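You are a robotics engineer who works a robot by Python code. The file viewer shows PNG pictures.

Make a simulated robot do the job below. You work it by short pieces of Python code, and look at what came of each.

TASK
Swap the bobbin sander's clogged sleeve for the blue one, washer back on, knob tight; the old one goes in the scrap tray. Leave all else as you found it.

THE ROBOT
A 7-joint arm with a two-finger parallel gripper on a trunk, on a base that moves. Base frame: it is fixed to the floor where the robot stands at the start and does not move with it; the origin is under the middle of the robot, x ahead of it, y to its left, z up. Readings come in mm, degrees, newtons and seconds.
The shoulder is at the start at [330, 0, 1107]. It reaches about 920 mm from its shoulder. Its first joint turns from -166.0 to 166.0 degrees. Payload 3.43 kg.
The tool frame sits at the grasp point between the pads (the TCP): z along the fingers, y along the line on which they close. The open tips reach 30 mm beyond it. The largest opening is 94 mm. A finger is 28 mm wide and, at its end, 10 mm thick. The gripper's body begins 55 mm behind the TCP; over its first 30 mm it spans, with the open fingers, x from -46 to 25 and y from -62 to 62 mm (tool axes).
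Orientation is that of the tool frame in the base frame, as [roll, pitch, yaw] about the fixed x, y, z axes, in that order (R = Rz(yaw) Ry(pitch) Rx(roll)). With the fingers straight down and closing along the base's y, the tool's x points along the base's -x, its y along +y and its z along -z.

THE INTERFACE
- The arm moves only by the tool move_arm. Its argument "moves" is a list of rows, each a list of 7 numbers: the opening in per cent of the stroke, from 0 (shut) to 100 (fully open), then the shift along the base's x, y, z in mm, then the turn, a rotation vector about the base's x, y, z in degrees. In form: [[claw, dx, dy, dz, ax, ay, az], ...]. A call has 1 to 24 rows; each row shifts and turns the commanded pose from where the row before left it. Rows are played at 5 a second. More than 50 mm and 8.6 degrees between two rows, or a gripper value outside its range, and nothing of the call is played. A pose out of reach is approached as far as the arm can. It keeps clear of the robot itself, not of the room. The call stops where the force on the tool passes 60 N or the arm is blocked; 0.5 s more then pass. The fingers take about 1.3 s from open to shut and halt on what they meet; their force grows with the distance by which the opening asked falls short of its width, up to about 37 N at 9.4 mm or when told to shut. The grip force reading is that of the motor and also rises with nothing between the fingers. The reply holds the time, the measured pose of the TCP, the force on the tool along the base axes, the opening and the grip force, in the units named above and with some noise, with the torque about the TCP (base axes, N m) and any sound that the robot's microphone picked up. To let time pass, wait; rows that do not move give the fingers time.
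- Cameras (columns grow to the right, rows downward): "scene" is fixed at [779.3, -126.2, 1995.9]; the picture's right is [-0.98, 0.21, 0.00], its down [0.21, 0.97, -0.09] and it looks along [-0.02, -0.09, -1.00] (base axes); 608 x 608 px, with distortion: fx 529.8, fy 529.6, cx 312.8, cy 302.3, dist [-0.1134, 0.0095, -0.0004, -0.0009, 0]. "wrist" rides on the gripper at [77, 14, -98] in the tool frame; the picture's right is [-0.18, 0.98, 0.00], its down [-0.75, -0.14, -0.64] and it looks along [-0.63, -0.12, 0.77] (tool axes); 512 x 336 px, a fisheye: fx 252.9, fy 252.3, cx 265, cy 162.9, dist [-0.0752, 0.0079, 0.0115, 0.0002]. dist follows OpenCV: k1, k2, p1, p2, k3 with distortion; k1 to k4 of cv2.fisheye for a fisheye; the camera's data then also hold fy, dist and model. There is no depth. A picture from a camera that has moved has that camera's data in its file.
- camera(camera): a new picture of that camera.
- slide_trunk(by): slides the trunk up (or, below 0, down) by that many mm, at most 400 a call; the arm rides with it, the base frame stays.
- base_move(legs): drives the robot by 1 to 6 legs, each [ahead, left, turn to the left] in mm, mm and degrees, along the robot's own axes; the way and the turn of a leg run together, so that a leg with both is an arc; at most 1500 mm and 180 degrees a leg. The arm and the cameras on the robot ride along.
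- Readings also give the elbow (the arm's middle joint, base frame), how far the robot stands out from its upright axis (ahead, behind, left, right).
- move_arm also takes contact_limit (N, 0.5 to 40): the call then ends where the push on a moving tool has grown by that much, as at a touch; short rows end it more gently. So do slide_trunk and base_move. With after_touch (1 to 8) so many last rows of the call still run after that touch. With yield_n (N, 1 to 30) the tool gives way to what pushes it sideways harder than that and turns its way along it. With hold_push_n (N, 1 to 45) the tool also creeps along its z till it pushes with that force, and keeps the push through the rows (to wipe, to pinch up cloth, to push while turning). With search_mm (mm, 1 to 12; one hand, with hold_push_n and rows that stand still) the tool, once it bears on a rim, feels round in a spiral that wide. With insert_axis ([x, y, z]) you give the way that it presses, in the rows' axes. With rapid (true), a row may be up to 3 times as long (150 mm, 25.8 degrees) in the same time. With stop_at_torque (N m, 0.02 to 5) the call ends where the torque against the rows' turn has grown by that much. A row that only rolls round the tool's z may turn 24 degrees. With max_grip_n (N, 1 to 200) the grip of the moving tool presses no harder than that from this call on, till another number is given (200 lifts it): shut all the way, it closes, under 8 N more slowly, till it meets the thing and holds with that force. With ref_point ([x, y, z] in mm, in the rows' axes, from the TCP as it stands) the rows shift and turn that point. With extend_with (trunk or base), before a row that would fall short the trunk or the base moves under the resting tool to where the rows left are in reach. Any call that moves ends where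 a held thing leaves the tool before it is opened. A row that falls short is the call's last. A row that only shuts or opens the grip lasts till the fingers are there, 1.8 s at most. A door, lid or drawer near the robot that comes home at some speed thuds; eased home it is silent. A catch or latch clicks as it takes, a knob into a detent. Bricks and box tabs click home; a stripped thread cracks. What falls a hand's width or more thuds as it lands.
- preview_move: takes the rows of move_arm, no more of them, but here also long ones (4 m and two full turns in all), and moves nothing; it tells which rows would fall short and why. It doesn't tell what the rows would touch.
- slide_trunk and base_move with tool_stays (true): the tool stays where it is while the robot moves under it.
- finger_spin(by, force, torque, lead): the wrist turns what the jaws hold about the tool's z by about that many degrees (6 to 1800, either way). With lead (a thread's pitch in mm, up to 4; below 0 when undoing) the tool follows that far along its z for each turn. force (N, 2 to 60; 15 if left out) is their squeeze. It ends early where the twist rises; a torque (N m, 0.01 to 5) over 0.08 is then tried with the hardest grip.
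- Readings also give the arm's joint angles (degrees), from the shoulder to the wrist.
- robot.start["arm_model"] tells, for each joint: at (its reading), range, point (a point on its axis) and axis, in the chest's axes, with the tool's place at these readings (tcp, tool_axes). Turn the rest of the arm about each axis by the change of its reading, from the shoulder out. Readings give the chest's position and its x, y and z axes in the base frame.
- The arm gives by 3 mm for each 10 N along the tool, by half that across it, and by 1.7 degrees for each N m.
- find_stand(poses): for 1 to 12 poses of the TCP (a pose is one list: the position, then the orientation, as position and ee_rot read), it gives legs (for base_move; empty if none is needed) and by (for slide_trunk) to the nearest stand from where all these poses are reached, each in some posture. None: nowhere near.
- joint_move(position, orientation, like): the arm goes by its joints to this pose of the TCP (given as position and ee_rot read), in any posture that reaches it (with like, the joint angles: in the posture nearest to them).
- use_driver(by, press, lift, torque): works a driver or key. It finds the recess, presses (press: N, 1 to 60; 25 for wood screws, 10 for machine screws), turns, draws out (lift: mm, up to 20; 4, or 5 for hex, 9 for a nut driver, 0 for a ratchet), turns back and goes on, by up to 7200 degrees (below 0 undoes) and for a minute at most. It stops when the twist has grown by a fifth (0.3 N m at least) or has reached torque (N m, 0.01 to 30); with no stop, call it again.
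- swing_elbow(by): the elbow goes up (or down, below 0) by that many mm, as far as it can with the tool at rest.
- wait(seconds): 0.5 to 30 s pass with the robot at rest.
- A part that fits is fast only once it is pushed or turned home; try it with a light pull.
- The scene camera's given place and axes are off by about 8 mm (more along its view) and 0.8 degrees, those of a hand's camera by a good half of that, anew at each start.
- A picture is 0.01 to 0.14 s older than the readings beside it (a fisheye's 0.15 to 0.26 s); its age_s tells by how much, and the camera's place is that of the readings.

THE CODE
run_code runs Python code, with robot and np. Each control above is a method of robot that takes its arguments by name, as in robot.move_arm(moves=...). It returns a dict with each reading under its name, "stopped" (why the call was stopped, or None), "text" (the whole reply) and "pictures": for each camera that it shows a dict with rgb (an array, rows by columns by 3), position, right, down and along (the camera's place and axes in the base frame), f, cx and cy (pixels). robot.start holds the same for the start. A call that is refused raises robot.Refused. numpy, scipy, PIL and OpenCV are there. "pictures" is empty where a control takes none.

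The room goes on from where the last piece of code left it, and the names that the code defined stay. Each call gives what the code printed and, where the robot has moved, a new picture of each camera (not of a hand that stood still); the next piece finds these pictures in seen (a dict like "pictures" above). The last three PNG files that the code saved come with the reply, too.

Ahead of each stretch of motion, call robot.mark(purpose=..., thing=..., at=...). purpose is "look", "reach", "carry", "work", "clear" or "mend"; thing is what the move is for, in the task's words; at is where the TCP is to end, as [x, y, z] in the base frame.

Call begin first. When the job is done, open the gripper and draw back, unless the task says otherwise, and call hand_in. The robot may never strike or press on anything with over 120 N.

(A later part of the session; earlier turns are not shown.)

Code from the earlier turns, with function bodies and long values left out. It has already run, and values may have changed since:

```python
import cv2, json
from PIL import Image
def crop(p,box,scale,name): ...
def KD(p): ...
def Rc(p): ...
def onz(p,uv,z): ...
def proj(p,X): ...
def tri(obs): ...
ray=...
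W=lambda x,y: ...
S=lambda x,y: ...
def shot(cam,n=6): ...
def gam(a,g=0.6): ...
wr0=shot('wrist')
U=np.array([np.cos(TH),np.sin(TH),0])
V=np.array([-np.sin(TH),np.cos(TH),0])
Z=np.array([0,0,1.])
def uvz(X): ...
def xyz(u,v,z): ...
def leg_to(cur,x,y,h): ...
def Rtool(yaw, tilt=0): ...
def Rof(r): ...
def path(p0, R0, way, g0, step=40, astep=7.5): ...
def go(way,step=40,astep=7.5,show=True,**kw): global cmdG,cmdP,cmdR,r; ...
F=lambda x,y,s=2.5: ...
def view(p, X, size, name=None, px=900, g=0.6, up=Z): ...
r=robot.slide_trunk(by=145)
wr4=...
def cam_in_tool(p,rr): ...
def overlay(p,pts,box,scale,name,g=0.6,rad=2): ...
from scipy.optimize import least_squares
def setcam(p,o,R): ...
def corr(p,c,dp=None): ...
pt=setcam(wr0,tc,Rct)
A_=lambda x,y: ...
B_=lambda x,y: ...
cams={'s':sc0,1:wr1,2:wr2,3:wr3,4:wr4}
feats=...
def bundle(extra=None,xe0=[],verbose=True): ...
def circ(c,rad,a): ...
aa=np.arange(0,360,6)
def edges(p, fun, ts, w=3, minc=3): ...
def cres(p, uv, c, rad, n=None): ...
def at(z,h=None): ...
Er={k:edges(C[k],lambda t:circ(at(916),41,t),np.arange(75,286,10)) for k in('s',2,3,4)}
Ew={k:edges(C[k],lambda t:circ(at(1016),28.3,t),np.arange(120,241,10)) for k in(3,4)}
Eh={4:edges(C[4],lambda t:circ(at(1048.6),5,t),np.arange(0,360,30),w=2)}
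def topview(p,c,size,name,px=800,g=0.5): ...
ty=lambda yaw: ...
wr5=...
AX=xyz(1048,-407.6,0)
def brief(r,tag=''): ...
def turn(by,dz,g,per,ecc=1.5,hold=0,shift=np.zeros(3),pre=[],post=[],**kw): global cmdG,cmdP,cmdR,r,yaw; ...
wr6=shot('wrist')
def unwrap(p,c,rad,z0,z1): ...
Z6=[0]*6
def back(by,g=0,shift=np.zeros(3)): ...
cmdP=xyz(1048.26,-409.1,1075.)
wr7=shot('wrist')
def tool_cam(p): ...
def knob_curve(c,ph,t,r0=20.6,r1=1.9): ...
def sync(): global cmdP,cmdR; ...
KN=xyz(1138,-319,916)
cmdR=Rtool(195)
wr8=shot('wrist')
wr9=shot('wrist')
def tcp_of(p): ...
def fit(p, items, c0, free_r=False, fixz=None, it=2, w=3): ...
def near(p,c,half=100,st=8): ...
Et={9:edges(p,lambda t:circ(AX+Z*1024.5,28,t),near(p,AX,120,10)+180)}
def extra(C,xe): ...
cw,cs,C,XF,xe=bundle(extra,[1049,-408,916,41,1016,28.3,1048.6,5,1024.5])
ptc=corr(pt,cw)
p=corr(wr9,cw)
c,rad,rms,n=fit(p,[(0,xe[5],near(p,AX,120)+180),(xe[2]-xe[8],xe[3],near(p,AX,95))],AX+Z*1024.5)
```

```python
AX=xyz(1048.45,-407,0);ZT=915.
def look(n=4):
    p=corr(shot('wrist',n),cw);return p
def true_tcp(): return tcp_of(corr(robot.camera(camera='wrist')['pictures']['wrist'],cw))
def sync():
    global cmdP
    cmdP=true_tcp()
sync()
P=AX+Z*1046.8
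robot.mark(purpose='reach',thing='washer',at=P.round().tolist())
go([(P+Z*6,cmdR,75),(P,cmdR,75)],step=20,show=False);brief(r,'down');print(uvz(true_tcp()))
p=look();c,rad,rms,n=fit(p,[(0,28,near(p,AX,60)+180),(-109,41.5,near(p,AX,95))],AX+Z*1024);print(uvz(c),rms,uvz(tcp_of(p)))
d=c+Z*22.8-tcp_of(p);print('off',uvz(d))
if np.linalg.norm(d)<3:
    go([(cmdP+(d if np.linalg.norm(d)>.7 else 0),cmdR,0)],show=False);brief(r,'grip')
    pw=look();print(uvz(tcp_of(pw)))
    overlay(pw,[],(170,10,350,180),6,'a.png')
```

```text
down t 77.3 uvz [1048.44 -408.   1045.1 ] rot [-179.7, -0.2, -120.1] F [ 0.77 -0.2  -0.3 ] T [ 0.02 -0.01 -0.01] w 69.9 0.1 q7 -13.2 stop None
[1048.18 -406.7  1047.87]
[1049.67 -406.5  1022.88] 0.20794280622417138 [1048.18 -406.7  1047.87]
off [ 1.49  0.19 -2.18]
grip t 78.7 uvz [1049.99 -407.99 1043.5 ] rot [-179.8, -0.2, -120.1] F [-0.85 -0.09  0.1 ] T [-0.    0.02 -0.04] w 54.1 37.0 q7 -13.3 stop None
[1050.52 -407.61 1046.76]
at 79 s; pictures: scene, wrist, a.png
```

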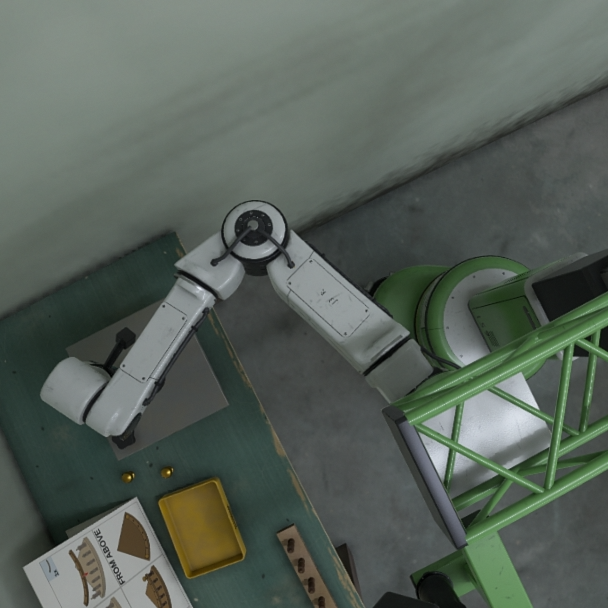

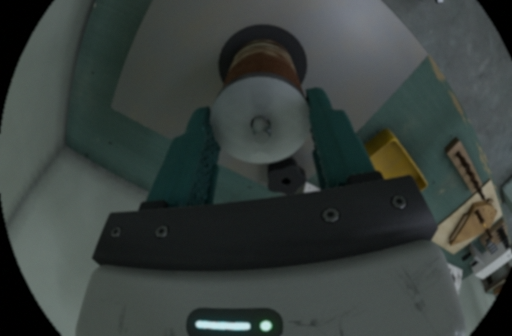

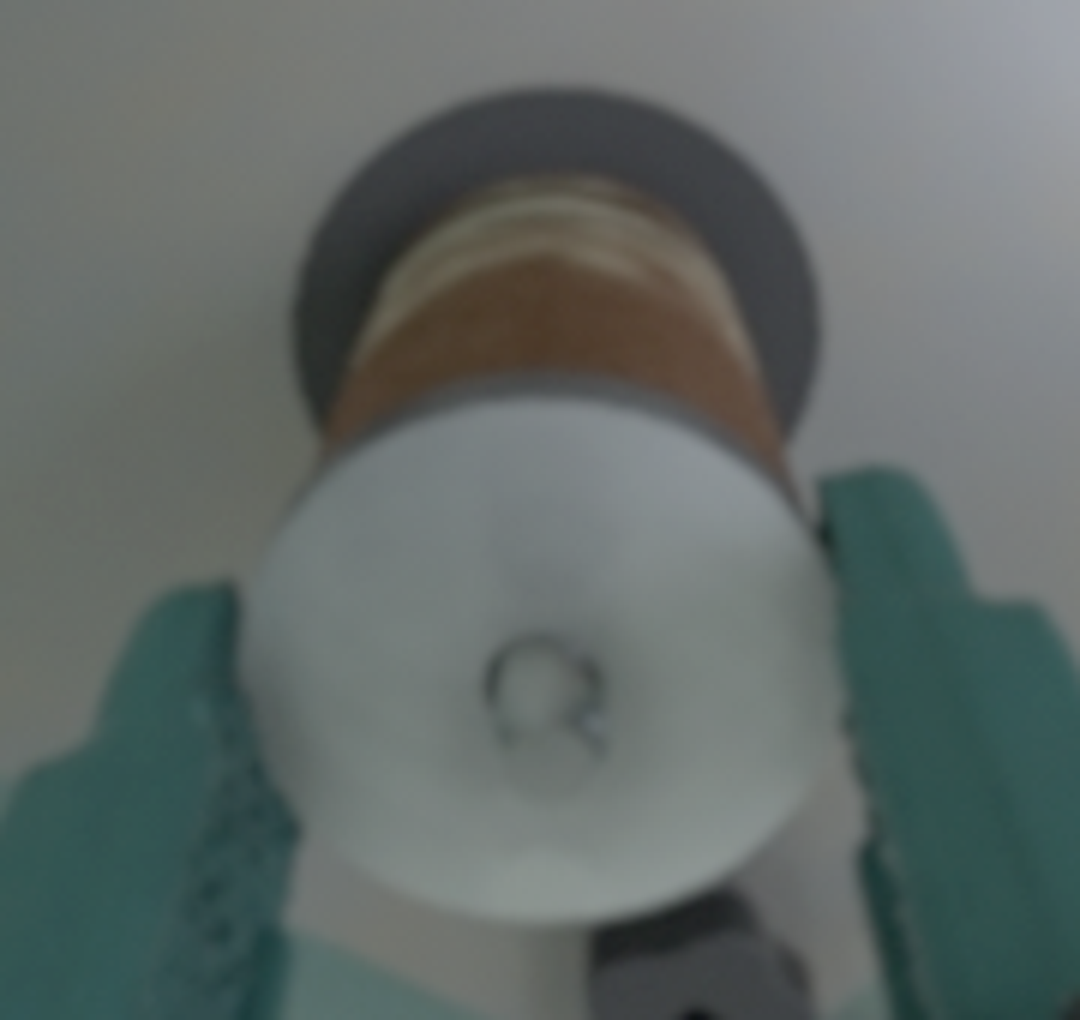

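```python
WS=xyz(962,-322,ZT)
robot.mark(purpose='carry',thing='washer',at=(WS+Z*31).round().tolist())
go([(cmdP+Z*36,cmdR,0)],step=5,show=False,contact_limit=10);brief(r,'lift')
pw2=look(8);print(uvz(tcp_of(pw2)))
overlay(pw2,[],(170,10,350,180),6,'a.png')
for q in (pw,pw2):
    q=tool_cam(q);c,rad,rms,n=fit(q,[(0,28,np.r_[near(q,0*Z,50,5)+180,near(q,0*Z,40,5)])],[0,0,-22],w=2);print(c,rms,n)
```

```text
lift t 80.8 uvz [1051.02 -407.22 1079.7 ] rot [-179.8, -0.2, -120.1] F [ 0.75  0.12 -0.7 ] T [ 0.02 -0.01  0.01] w 54.1 36.8 q7 -13.0 stop None
[1051.48 -407.12 1080.62]
[ -0.76   0.08 -20.68] 0.19441235427639217 [37]
[ -0.62   0.13 -20.81] 0.15319205043578862 [38]
at 81 s; pictures: scene, wrist, a.png
```

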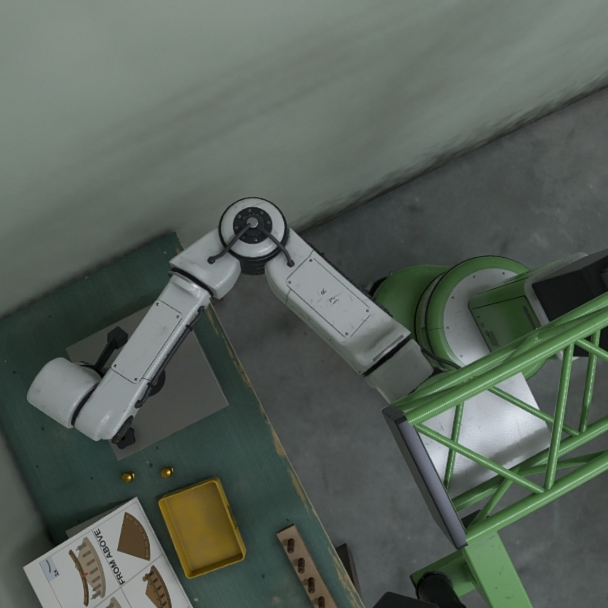

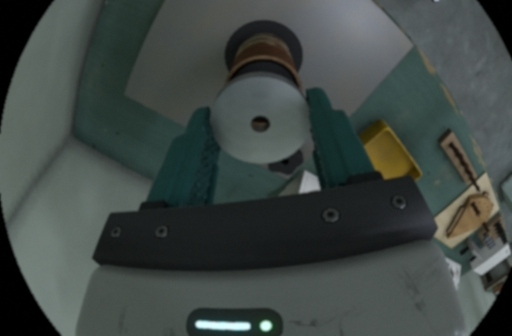

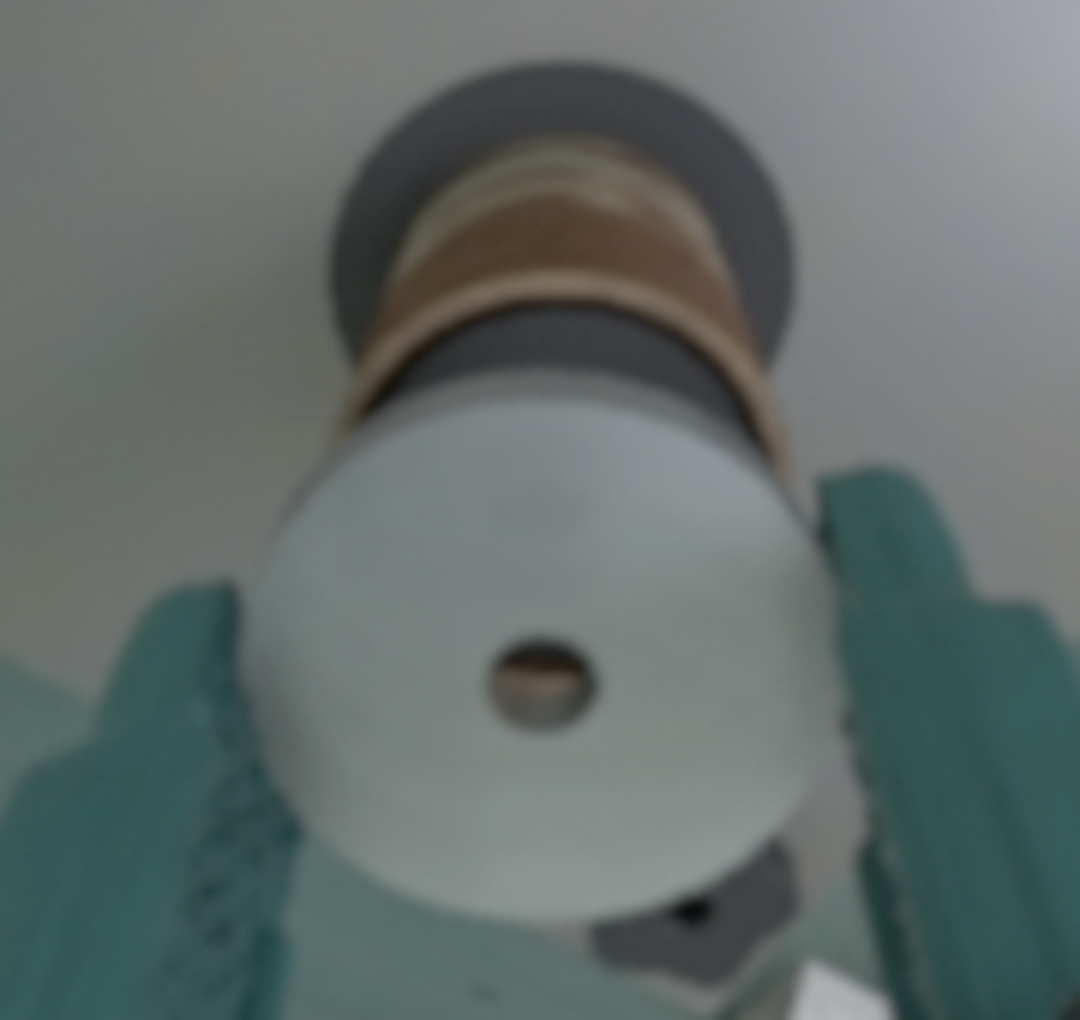

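```python
sync();R_=cmdR
go([(xyz(1005,-364,1078),R_,0),(xyz(972,-332,1048),R_,0),(WS+Z*92,R_,0),(WS+Z*56,R_,0),(WS+Z*38,R_,0)],show=False);brief(r,'over')
go([(WS+Z*25,R_,0)],step=1.5,show=False,contact_limit=3);brief(r,'touch');print(uvz(true_tcp()))
```

```text
over t 83.0 uvz [ 961.11 -323.13  950.3 ] rot [-179.8, -0.2, -120.1] F [-0.29 -0.34 -0.1 ] T [-0.    0.03  0.  ] w 54.1 36.8 q7 2.6 stop None
touch t 85.0 uvz [ 961.49 -323.23  945.6 ] rot [-179.9, -0.3, -120.1] F [ 0.62 -0.78  1.  ] T [ 0.02  0.05 -0.03] w 54.1 36.8 q7 2.5 stop stopped in row 8: the force on the tool changed by as much as was asked; the commanded pose now lies on the row's line, as far along as the tool got
   >> stopped in row 8: the force on the tool changed by as much as was asked; the commanded pose now lies on the row's line, as far along as the tool got
[ 961.3  -322.58  946.03]
at 85 s; pictures: scene, wrist
```

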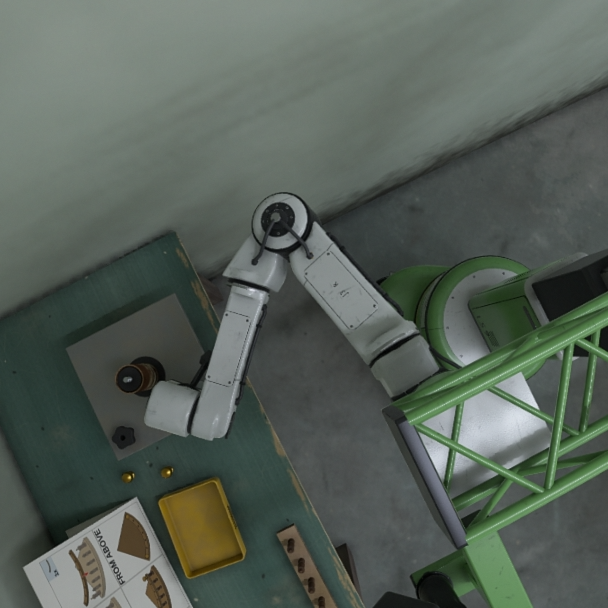

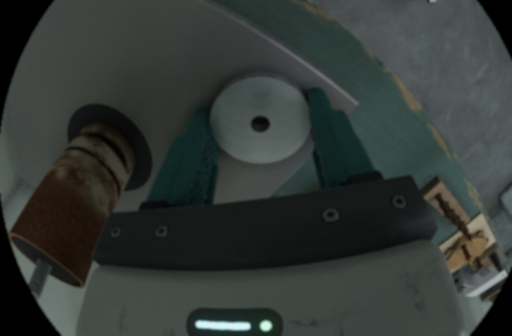

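```python
p10=look(8);view(p10,AX+Z*1020,80,'c.png',g=.5)
sync();cmdR=Rtool(60);WStcp=cmdP.copy();p0=cmdP.copy()
robot.mark(purpose='clear',thing='washer',at=(cmdP+Z*60).round().tolist())
go([(p0+Z*.5,cmdR,76),(p0+Z*18,cmdR,82),(p0+Z*60,cmdR,82)],step=45,show=False);brief(r,'up')
p11=look()
robot.mark(purpose='reach',thing='clogged sleeve',at=(AX+Z*1005).round().tolist())
go([(xyz(968,-329,1048),Rtool(52),82),(xyz(995,-355,1078),Rtool(36),82),(xyz(1025,-385,1082),Rtool(23),82),(AX+Z*1065,Rtool(14.5),82)],step=48,astep=8.55,show=False);brief(r,'over')
p12=look(8)
overlay(p12,[],(190,10,330,170),6,'a.png',g=.5)
overlay(p11,circ(WS+Z*9,28,aa),(190,10,330,170),5,'b.png',rad=1)
c,rad,rms,n=fit(p12,[(0,27.6,near(p12,AX,100)+180),(-100,41.5,near(p12,AX,95))],AX+Z*1016,True,1016,w=1.8);print(uvz(c),rad,rms,uvz(tcp_of(p12)))
```

```text
up t 86.9 uvz [ 960.01 -324.19 1006.1 ] rot [-179.9, -0.2, -120.1] F [ 0.22 -0.37  1.  ] T [-0.03  0.04  0.02] w 77.1 0.0 q7 3.8 stop None
over t 88.6 uvz [1048.24 -405.58 1066.1 ] rot [-180.0, -0.1, -165.7] F [-0.49 -0.29  1.  ] T [0.   0.   0.01] w 77.1 0.1 q7 33.0 stop None
[1049.58 -407.33 1016.  ] [27.2  41.17] 0.07920091797366478 [1046.3  -403.81 1066.5 ]
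at 89 s; pictures: scene, wrist, c.png, a.png, b.png
```

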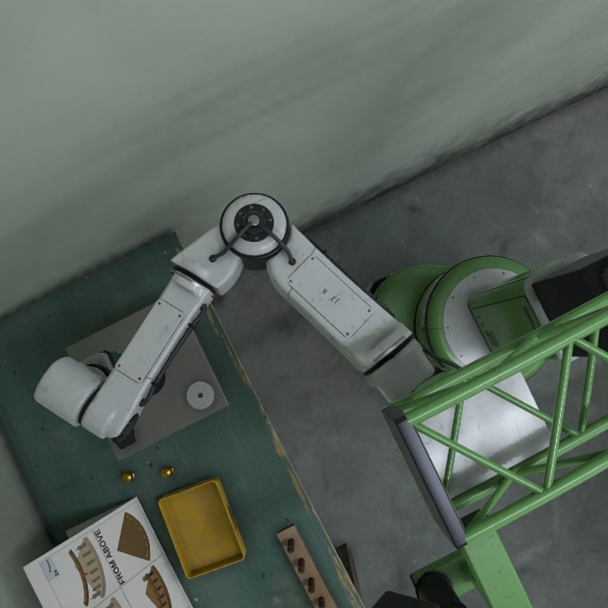

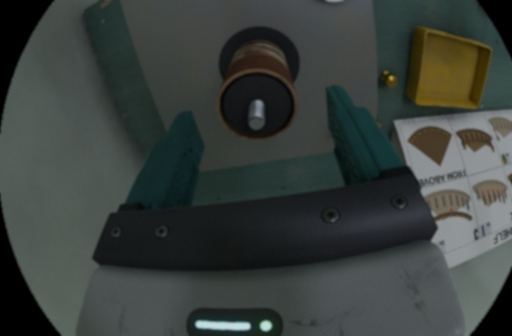

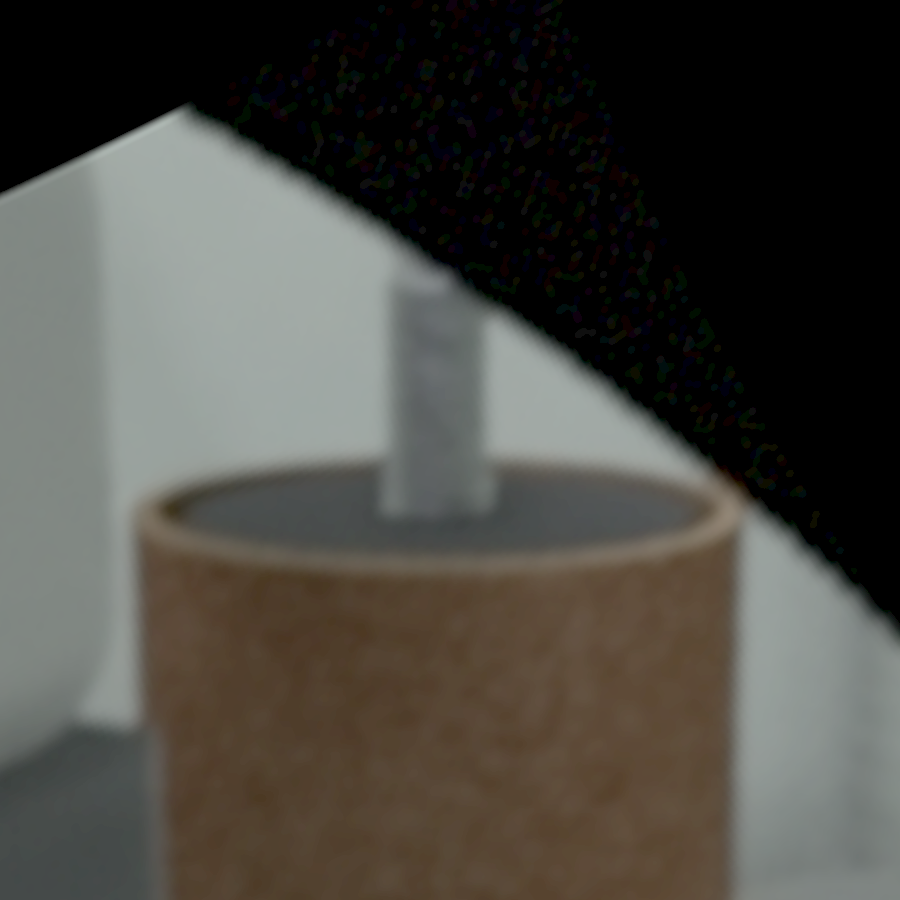

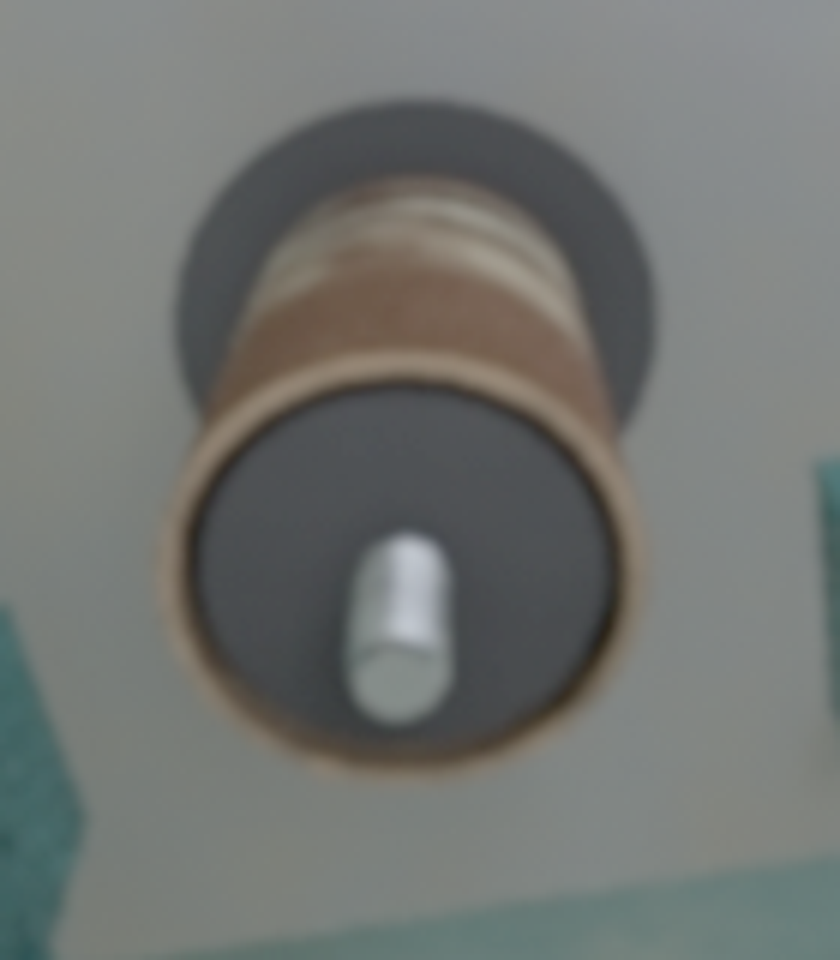

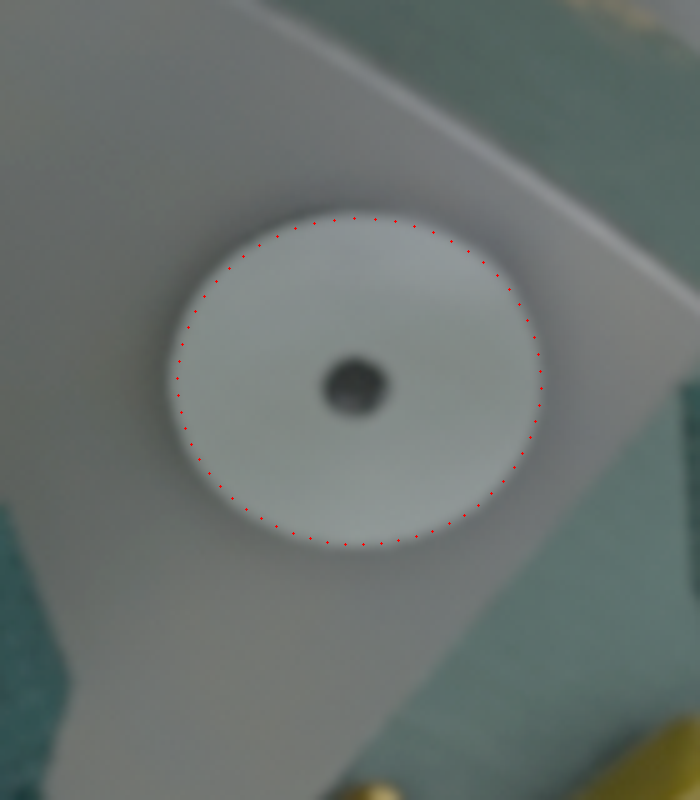

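```python
sync()
P=xyz(1049,-407.3,1006)
go([(P+Z*38,cmdR,82),(P+Z*10,cmdR,74),(P,cmdR,74)],step=40,show=False);brief(r,'down');print(uvz(true_tcp()))
r=robot.move_arm(moves=[[0]+Z6]*3,max_grip_n=22);brief(r,'grip');cmdG=0
p13=look(6);print(uvz(tcp_of(p13)))
robot.mark(purpose='work',thing='clogged sleeve',at=(P+Z*140).round().tolist())
if np.hypot(*r['contact_force'][:2])<8:
    go([(cmdP+Z*6,cmdR,0),(cmdP+Z*40,cmdR,0)],step=5,show=False,contact_limit=20);brief(r,'lift')
```

```text
down t 89.6 uvz [1050.83 -409.55 1006.7 ] rot [-180.0, -0.1, -165.6] F [1.36 0.47 0.7 ] T [-0.   -0.01  0.02] w 69.2 0.1 q7 31.6 stop None
[1051.51 -408.56 1008.51]
grip t 91.3 uvz [1050.82 -408.   1006.2 ] rot [179.9, -0.2, -165.4] F [-2.37  4.02  1.2 ] T [-0.09  0.02 -0.05] w 52.2 21.0 q7 31.7 stop None
   >> mean force: [-1.67, 1.7, 0.76]
[1050.43 -407.14 1008.03]
lift t 93.4 uvz [1049.92 -407.46 1038.1 ] rot [180.0, -0.4, -165.3] F [ -0.97   8.62 -10.6 ] T [-0.05 -0.03 -0.02] w 52.5 21.5 q7 31.8 stop None
at 93 s; pictures: scene, wrist
```

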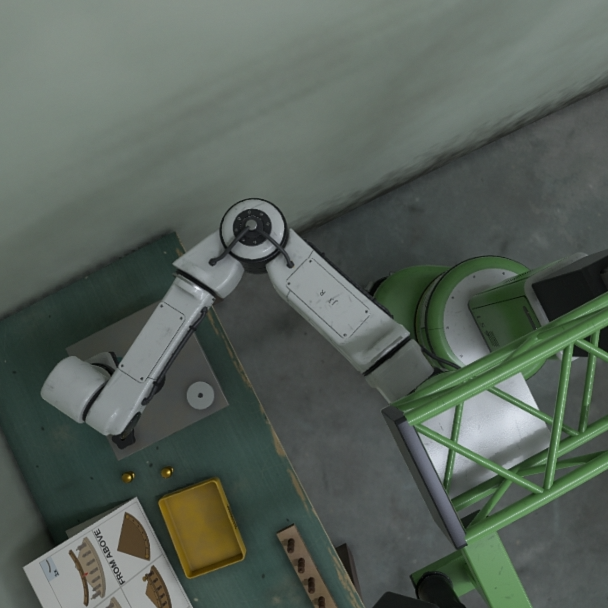

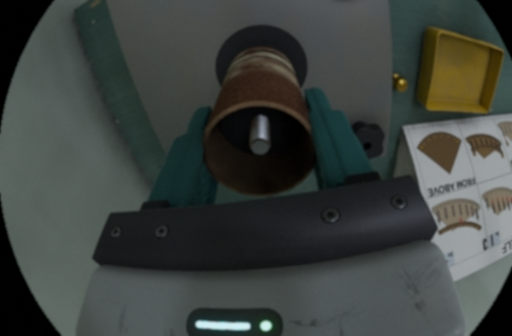

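```python
p14=look(4)
go([(cmdP+Z*5+1.3*V,cmdR,0),(cmdP+Z*74+1.5*V,cmdR,0)],step=5,show=False,contact_limit=18);brief(r,'lift')
p15=look(8);print(uvz(tcp_of(p15)))
Image.fromarray(cv2.resize(gam(np.hstack([q['rgb'][0:220,170:350] for q in(p13,p14,p15)]),.5),None,fx=3,fy=3,interpolation=cv2.INTER_CUBIC)).save('a.png')
tr=[S(476,843),S(652,769),S(740,1015),S(565,1078)]
print(uvz(onz(C['s'],tr,820)))
```

```text
lift t 97.1 uvz [1052.18 -410.73 1118.  ] rot [180.0, -0.2, -165.5] F [-0.67  1.    0.6 ] T [ 0.    0.   -0.01] w 52.1 19.5 q7 32.1 stop None
[1051.74 -409.17 1119.31]
[[1170.03 -153.98  820.  ]
 [1027.36 -146.98  820.  ]
 [1049.76   45.    820.  ]
 [1188.45   31.98  820.  ]]
at 97 s; pictures: scene, wrist, a.png
```

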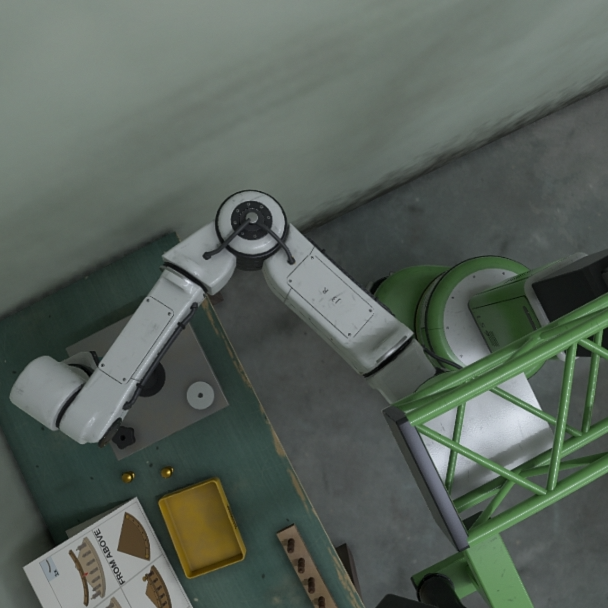

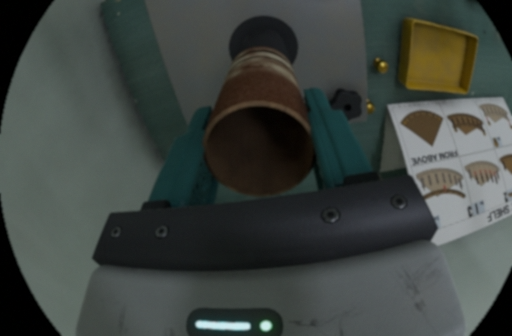

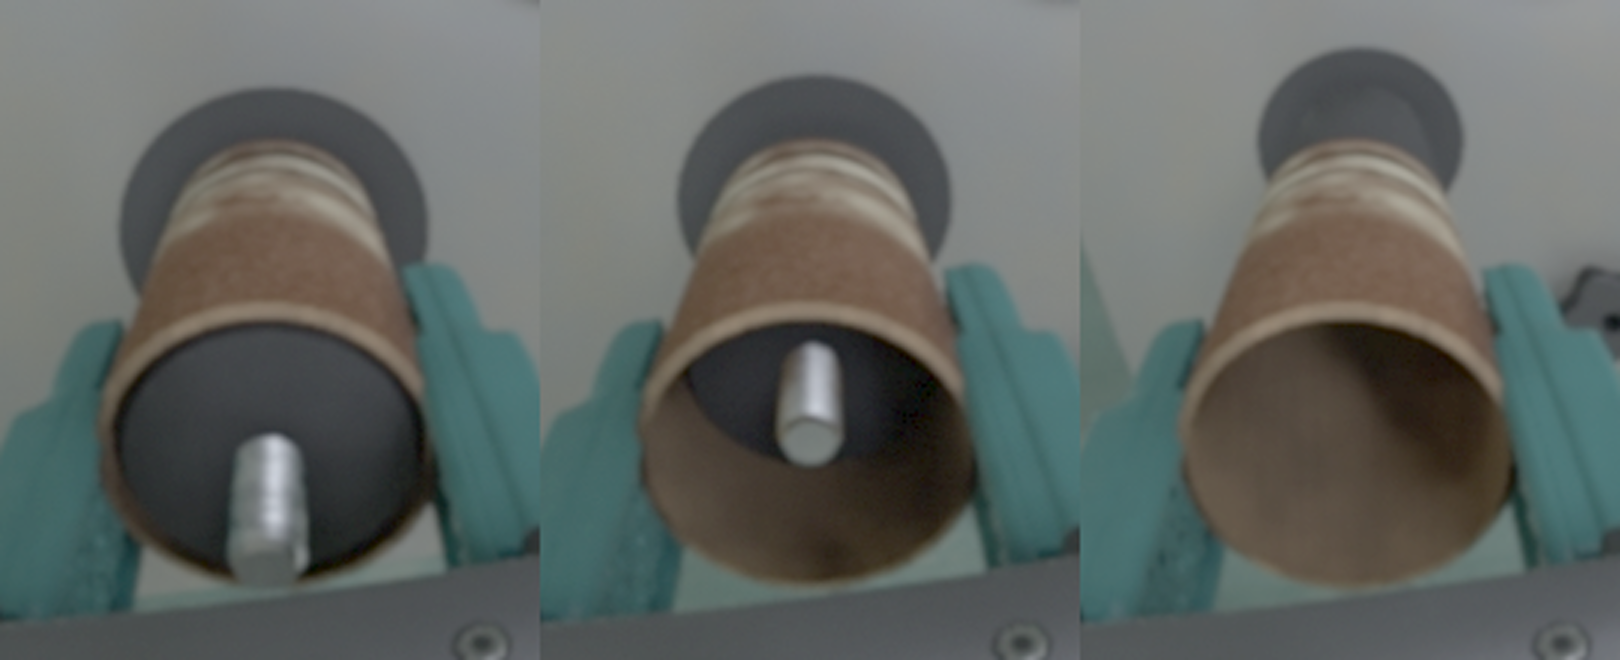

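```python
def rect(p,o,e1,e2,w,h,k=8):
    j,i=np.meshgrid(np.arange(w*k),np.arange(h*k))
    Pw=o+((j/k-w/2))[...,None]*e1-((i/k-h/2))[...,None]*e2
    m=proj(p,Pw.reshape(-1,3)).reshape(h*k,w*k,2).astype(np.float32)
    a=p['rgb'].astype(np.float32);a=a+1.5*(a-cv2.GaussianBlur(a,(0,0),1.1))
    return gam(np.clip(cv2.remap(a,m[...,0],m[...,1],cv2.INTER_CUBIC),0,255))
e1=xyz(-22,-192,0);e1/=np.linalg.norm(e1);o=xyz(1039,-52,800)
ims=[rect(q,o,e1,Z,110,50,5) for q in (C[1],C[2],C[3],C['s'],corr(wr0,cw),p11)]
Image.fromarray(np.vstack([np.hstack(ims[:2]),np.hstack(ims[2:4]),np.hstack(ims[4:])])).save('a.png')
view(C[9],xyz(1150,500,780),1100,'b.png');view(p11,xyz(1150,300,780),1000,'c.png');
```

```text
at 97 s; pictures: a.png, b.png, c.png
```

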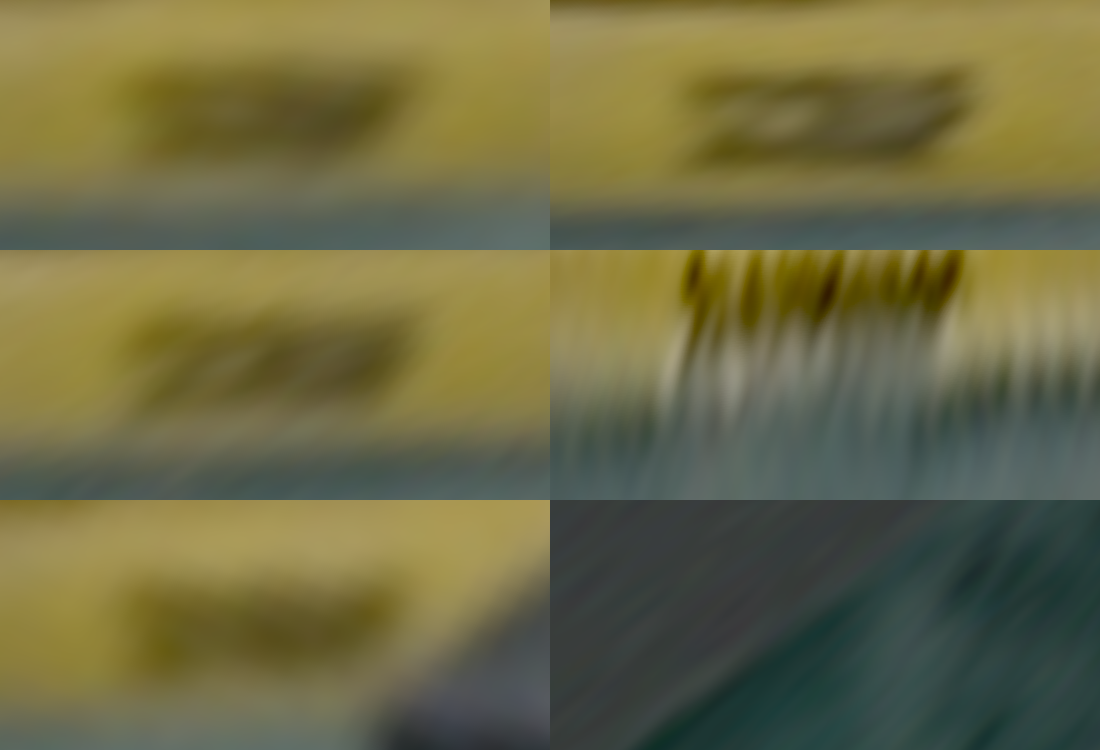

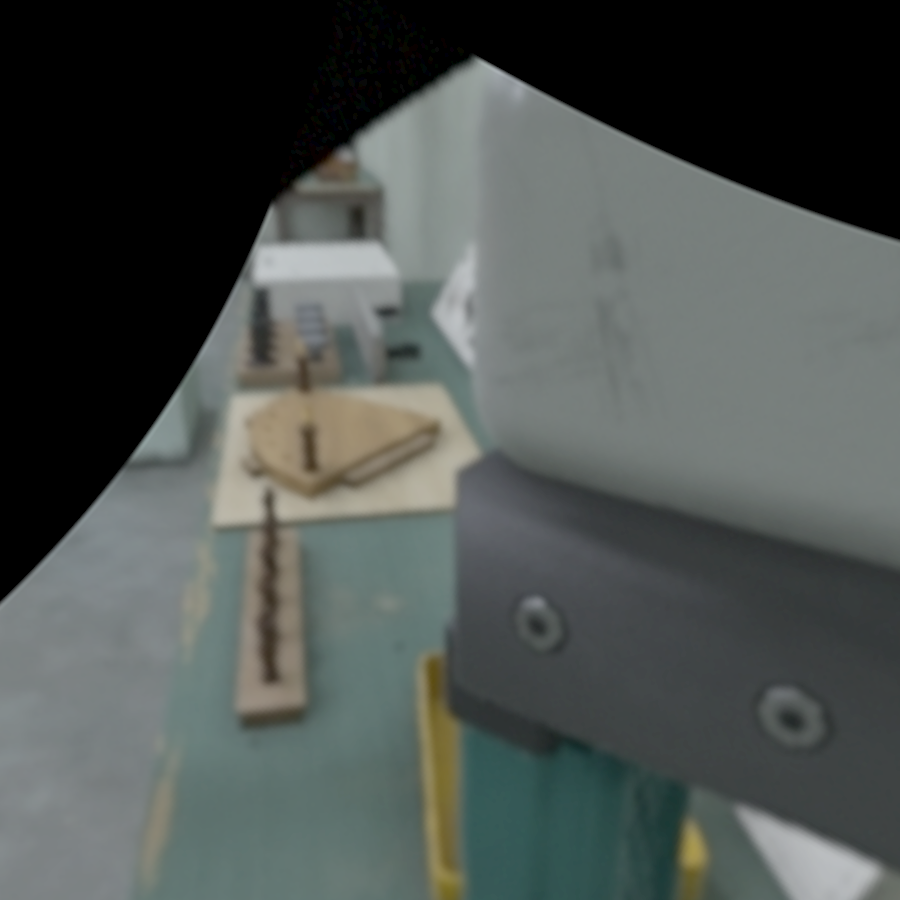

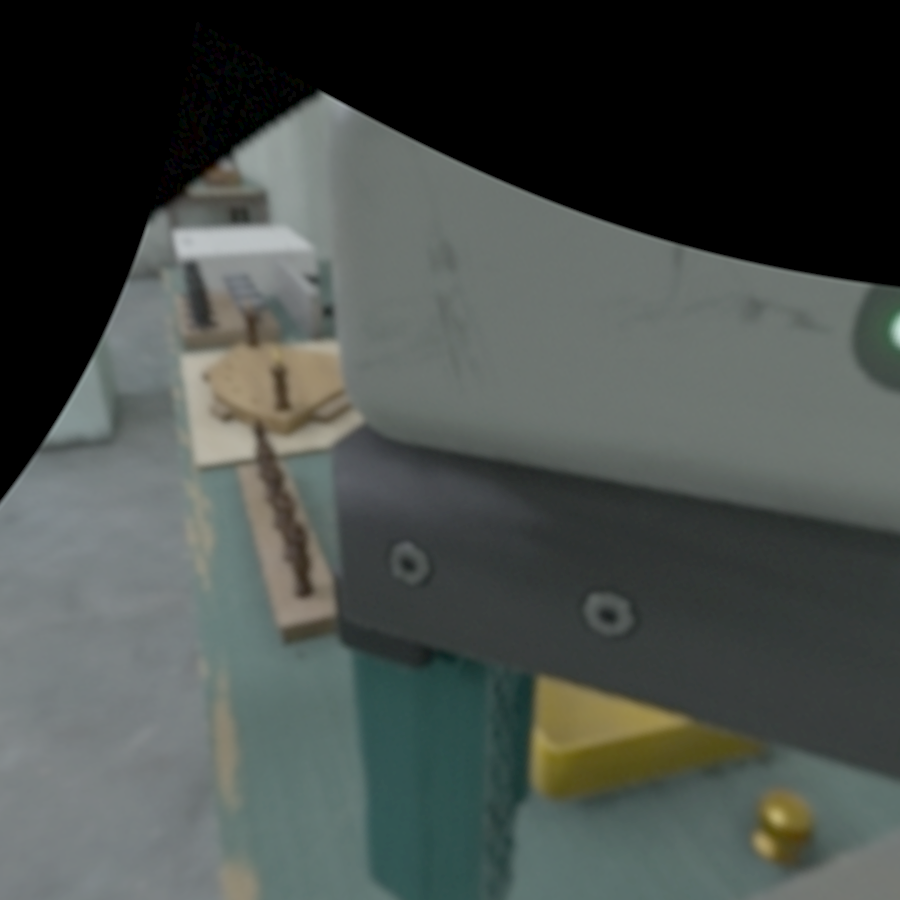

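```python
sync();TR=xyz(1106,-56,782);R_=cmdR
robot.mark(purpose='carry',thing='clogged sleeve',at=(TR+Z*92).round().tolist())
way=[(cmdP+Z*30,R_,0),(xyz(1040,-365,1152),R_,0),(xyz(1015,-275,1120),R_,0),(xyz(995,-200,1045),R_,0),(xyz(990,-150,935),R_,0)]
t=robot.preview_move(moves=path(cmdP,cmdR,way,0))['text'];print(t)
if 'every row' in t:
    go(way,show=False);brief(r)
    p16=look(12)
    Image.fromarray(rect(p16,o,e1,Z,110,50,8)).save('a.png')
```

```text
every row is in reach
 t 100.2 uvz [ 989.62 -150.17  931.8 ] rot [-179.7, -0.2, -165.5] F [-0.08 -0.29  0.2 ] T [ 0.    0.01 -0.01] w 52.1 18.9 q7 75.3 stop None
at 100 s; pictures: scene, wrist, a.png
```

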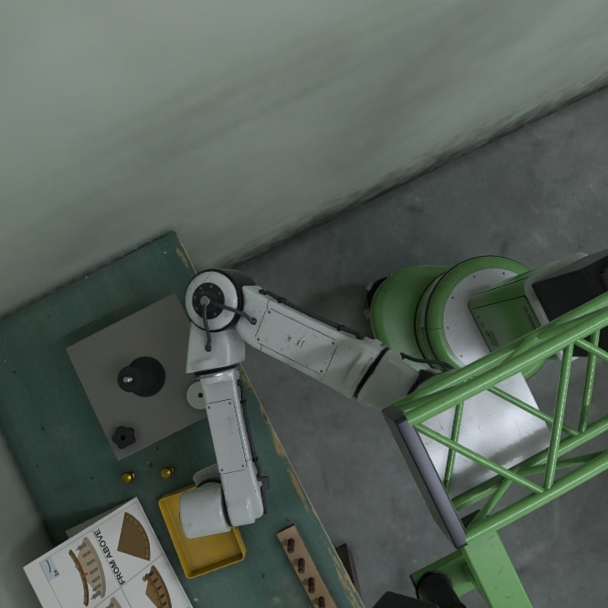

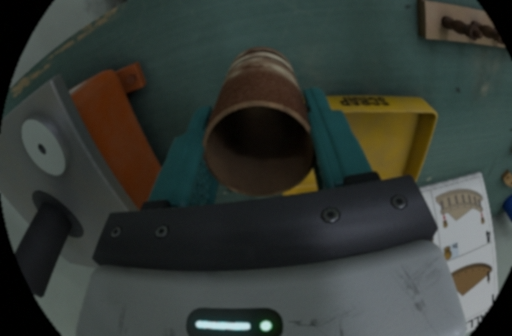

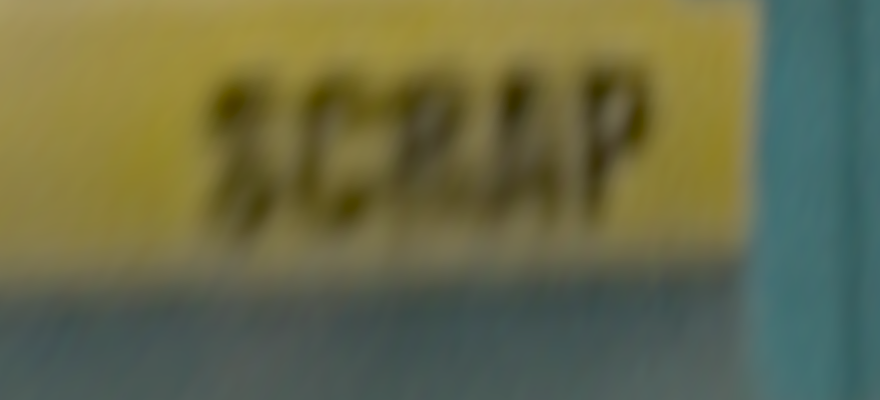

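```python
go([(xyz(1050,-100,935),R_,0),(xyz(1096,-64,922),R_,0),(TR+Z*102,R_,0)],show=False);brief(r,'over')
go([(TR+Z*82,R_,0)],step=2,show=False,contact_limit=3);brief(r,'touch');print(r['elbow'])
```

```text
over t 101.9 uvz [1105.57  -56.1   880.6 ] rot [-179.8, -0.2, -165.5] F [-0.72  0.39  0.4 ] T [ 0.01 -0.02  0.01] w 52.1 19.2 q7 70.9 stop None
touch t 103.5 uvz [1105.19  -57.55  874.5 ] rot [-179.8, -0.2, -165.5] F [-0.66 -0.14  0.3 ] T [ 0.03 -0.02 -0.02] w 52.1 19.2 q7 70.7 stop stopped in row 6: the force on the tool changed by as much as was asked; the commanded pose now lies on the row's line, as far along as the tool got
   >> stopped in row 6: the force on the tool changed by as much as was asked; the commanded pose now lies on the row's line, as far along as the tool got
[955.2, -90.6, 1136.8]
at 103 s; pictures: scene, wrist
```

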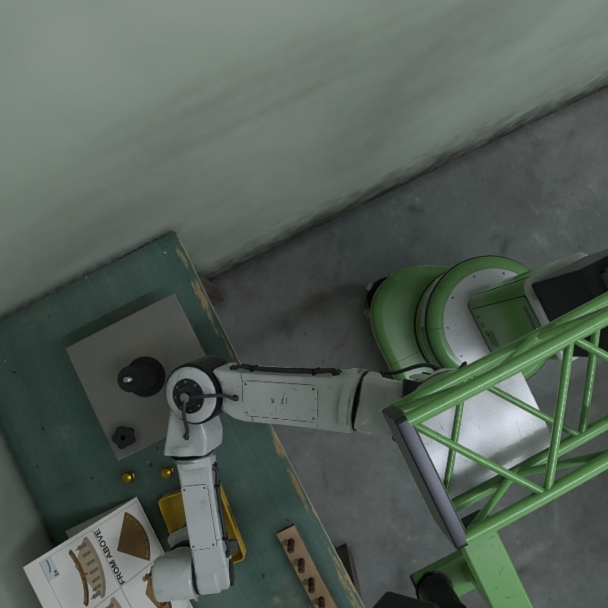

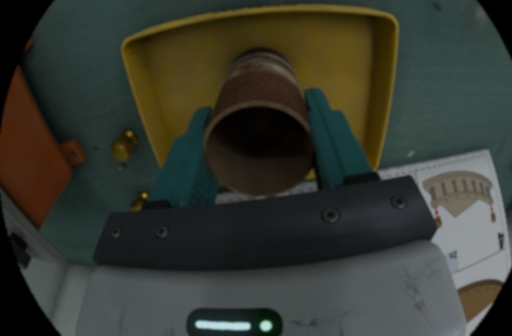

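```python
sync();cmdR=R_;p0=cmdP.copy()
P=xyz(1010,30,1040)
robot.mark(purpose='clear',thing='clogged sleeve',at=P.round().tolist())
go([(p0,R_,80),(p0+Z*30,R_,88),(p0+Z*62,R_,88),(xyz(1080,-35,980),R_,88),(P,R_,88)],show=False);brief(r)
BS,e=tri([(C[3],F(19,565)),(C[1],(422+705/8-.5,120+772/8-.5))]);print(uvz(BS),e)
print(uvz(onz(C[3],F(19,565),879)),uvz(onz(C[3],F(38,611),779)))
d=uvz(ray(C['s'],S(68,1043)));o_=uvz(C['s']['position']);k=(1277.1-1226.4)/(875.9-780.3)
t=(1226.4+k*(o_[2]-780.3)-o_[0])/(d[0]-k*d[2]);print('sheet top',o_+t*d)
print('leg',uvz(onz(C[1],(1100/2.5,145/2.5),0)))
eul=lambda R:R.as_euler('xyz',degrees=True).tolist()
print(robot.find_stand(poses=[xyz(1375,490,872).tolist()+eul(R_),(AX+Z*1150).tolist()+eul(R_),(KN+Z*37).tolist()+eul(R_)])['text'])
```

```text
t 106.2 uvz [1014.55   28.9  1043.9 ] rot [-179.7, -0.1, -165.5] F [0.   0.41 0.2 ] T [-0.04 -0.03 -0.01] w 82.9 0.0 q7 94.2 stop None
[1389.09  486.11  871.18] [array([0.1, 0.3]), array([-0.1, -0.2])]
[1368.43  457.07  879.  ] [1396.58  502.02  779.  ]
sheet top [1371.05 -179.4  1053.05]
leg [940.42 444.37   0.  ]
legs: [[375.0, 300.0, 0.0]]
by: 0.0
at 106 s; pictures: scene, wrist
```

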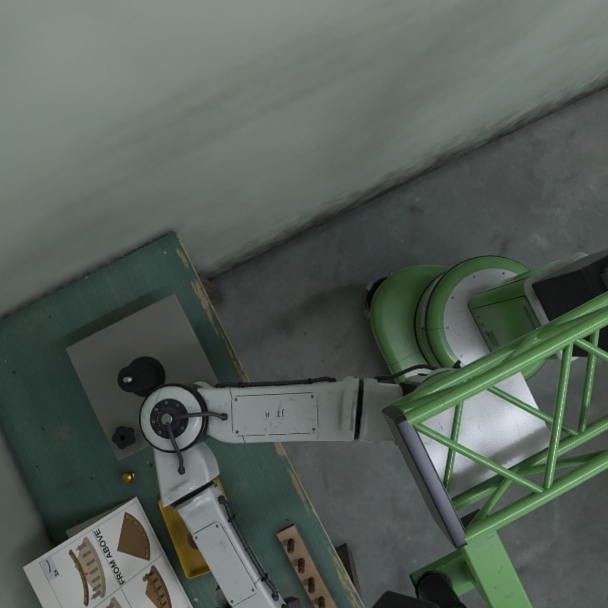

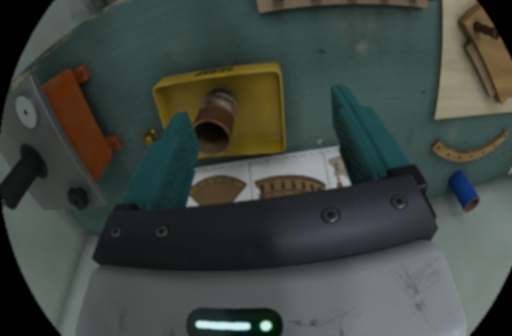

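```python
p17=look(8)
q=view(p17,xyz(1385,480,830),420,'a.png')
s17=corr(shot('scene',2),cs)
print(r['text'])
# wall line from several views
for nm,pp,uv in [('wr3 corner',C[3],F(764,517)),('wr4',C[4],F(800,424)),('wr4',C[4],F(420,480))]: print(nm,uvz(onz(pp,uv,780)))
print(uvz(onz(C['s'],[(0,428),(45,535)],780)))
pts=[xyz(u,v,779) for u in (1420,1440,1460) for v in range(250,800,20)]
overlay(p17,pts+list(circ(xyz(1385,480,879),27.5,aa))+list(circ(xyz(1385,480,779),27.5,aa)),(422,130,512,230),10,'b.png',rad=1)
tcp1=tcp_of(C[1]);pts=[x for dz in (100,150,205,260) for x in circ(tcp1+Z*dz,50,aa)]
print(uvz(tcp1))
```

```text
t: 106.2
position: [975.0, 282.0, 1043.9]
ee_rot: [-179.7, -0.1, -165.5]
contact_force: [-0.1, 0.4, 0.2]
torque: [-0.03, -0.04, -0.01]
width: 82.9
finger_force: 0.0
joint angles: [31.2, 85.3, -87.3, 126.0, 87.9, -95.2, 94.2]
elbow: [982.9, -63.2, 1221.4]
joints allow a turn about the tool's z of: [80.0, -260.0]
trunk travel left (down, up): [-447.0, 163.0]
robot x, y, heading: [294.6, -69.8, 13.5]
stands out: [788.0, 450.0, 335.0, 315.0]
chest position: [619.9, 12.3, 1251.5]
chest axes: [[0.9701, 0.2427, -0.0002], [-0.2427, 0.9701, 0.0], [0.0003, 0.0, 1.0]]
wr3 corner [1449.61 -690.12  780.  ]
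wr4 [1460.58 -673.48  780.  ]
wr4 [1462.98 -257.87  780.  ]
[[1460.12 -460.24  780.  ]
 [1468.25 -187.74  780.  ]]
[ 604.53 -572.78 1136.3 ]
at 106 s; pictures: a.png, b.png
```

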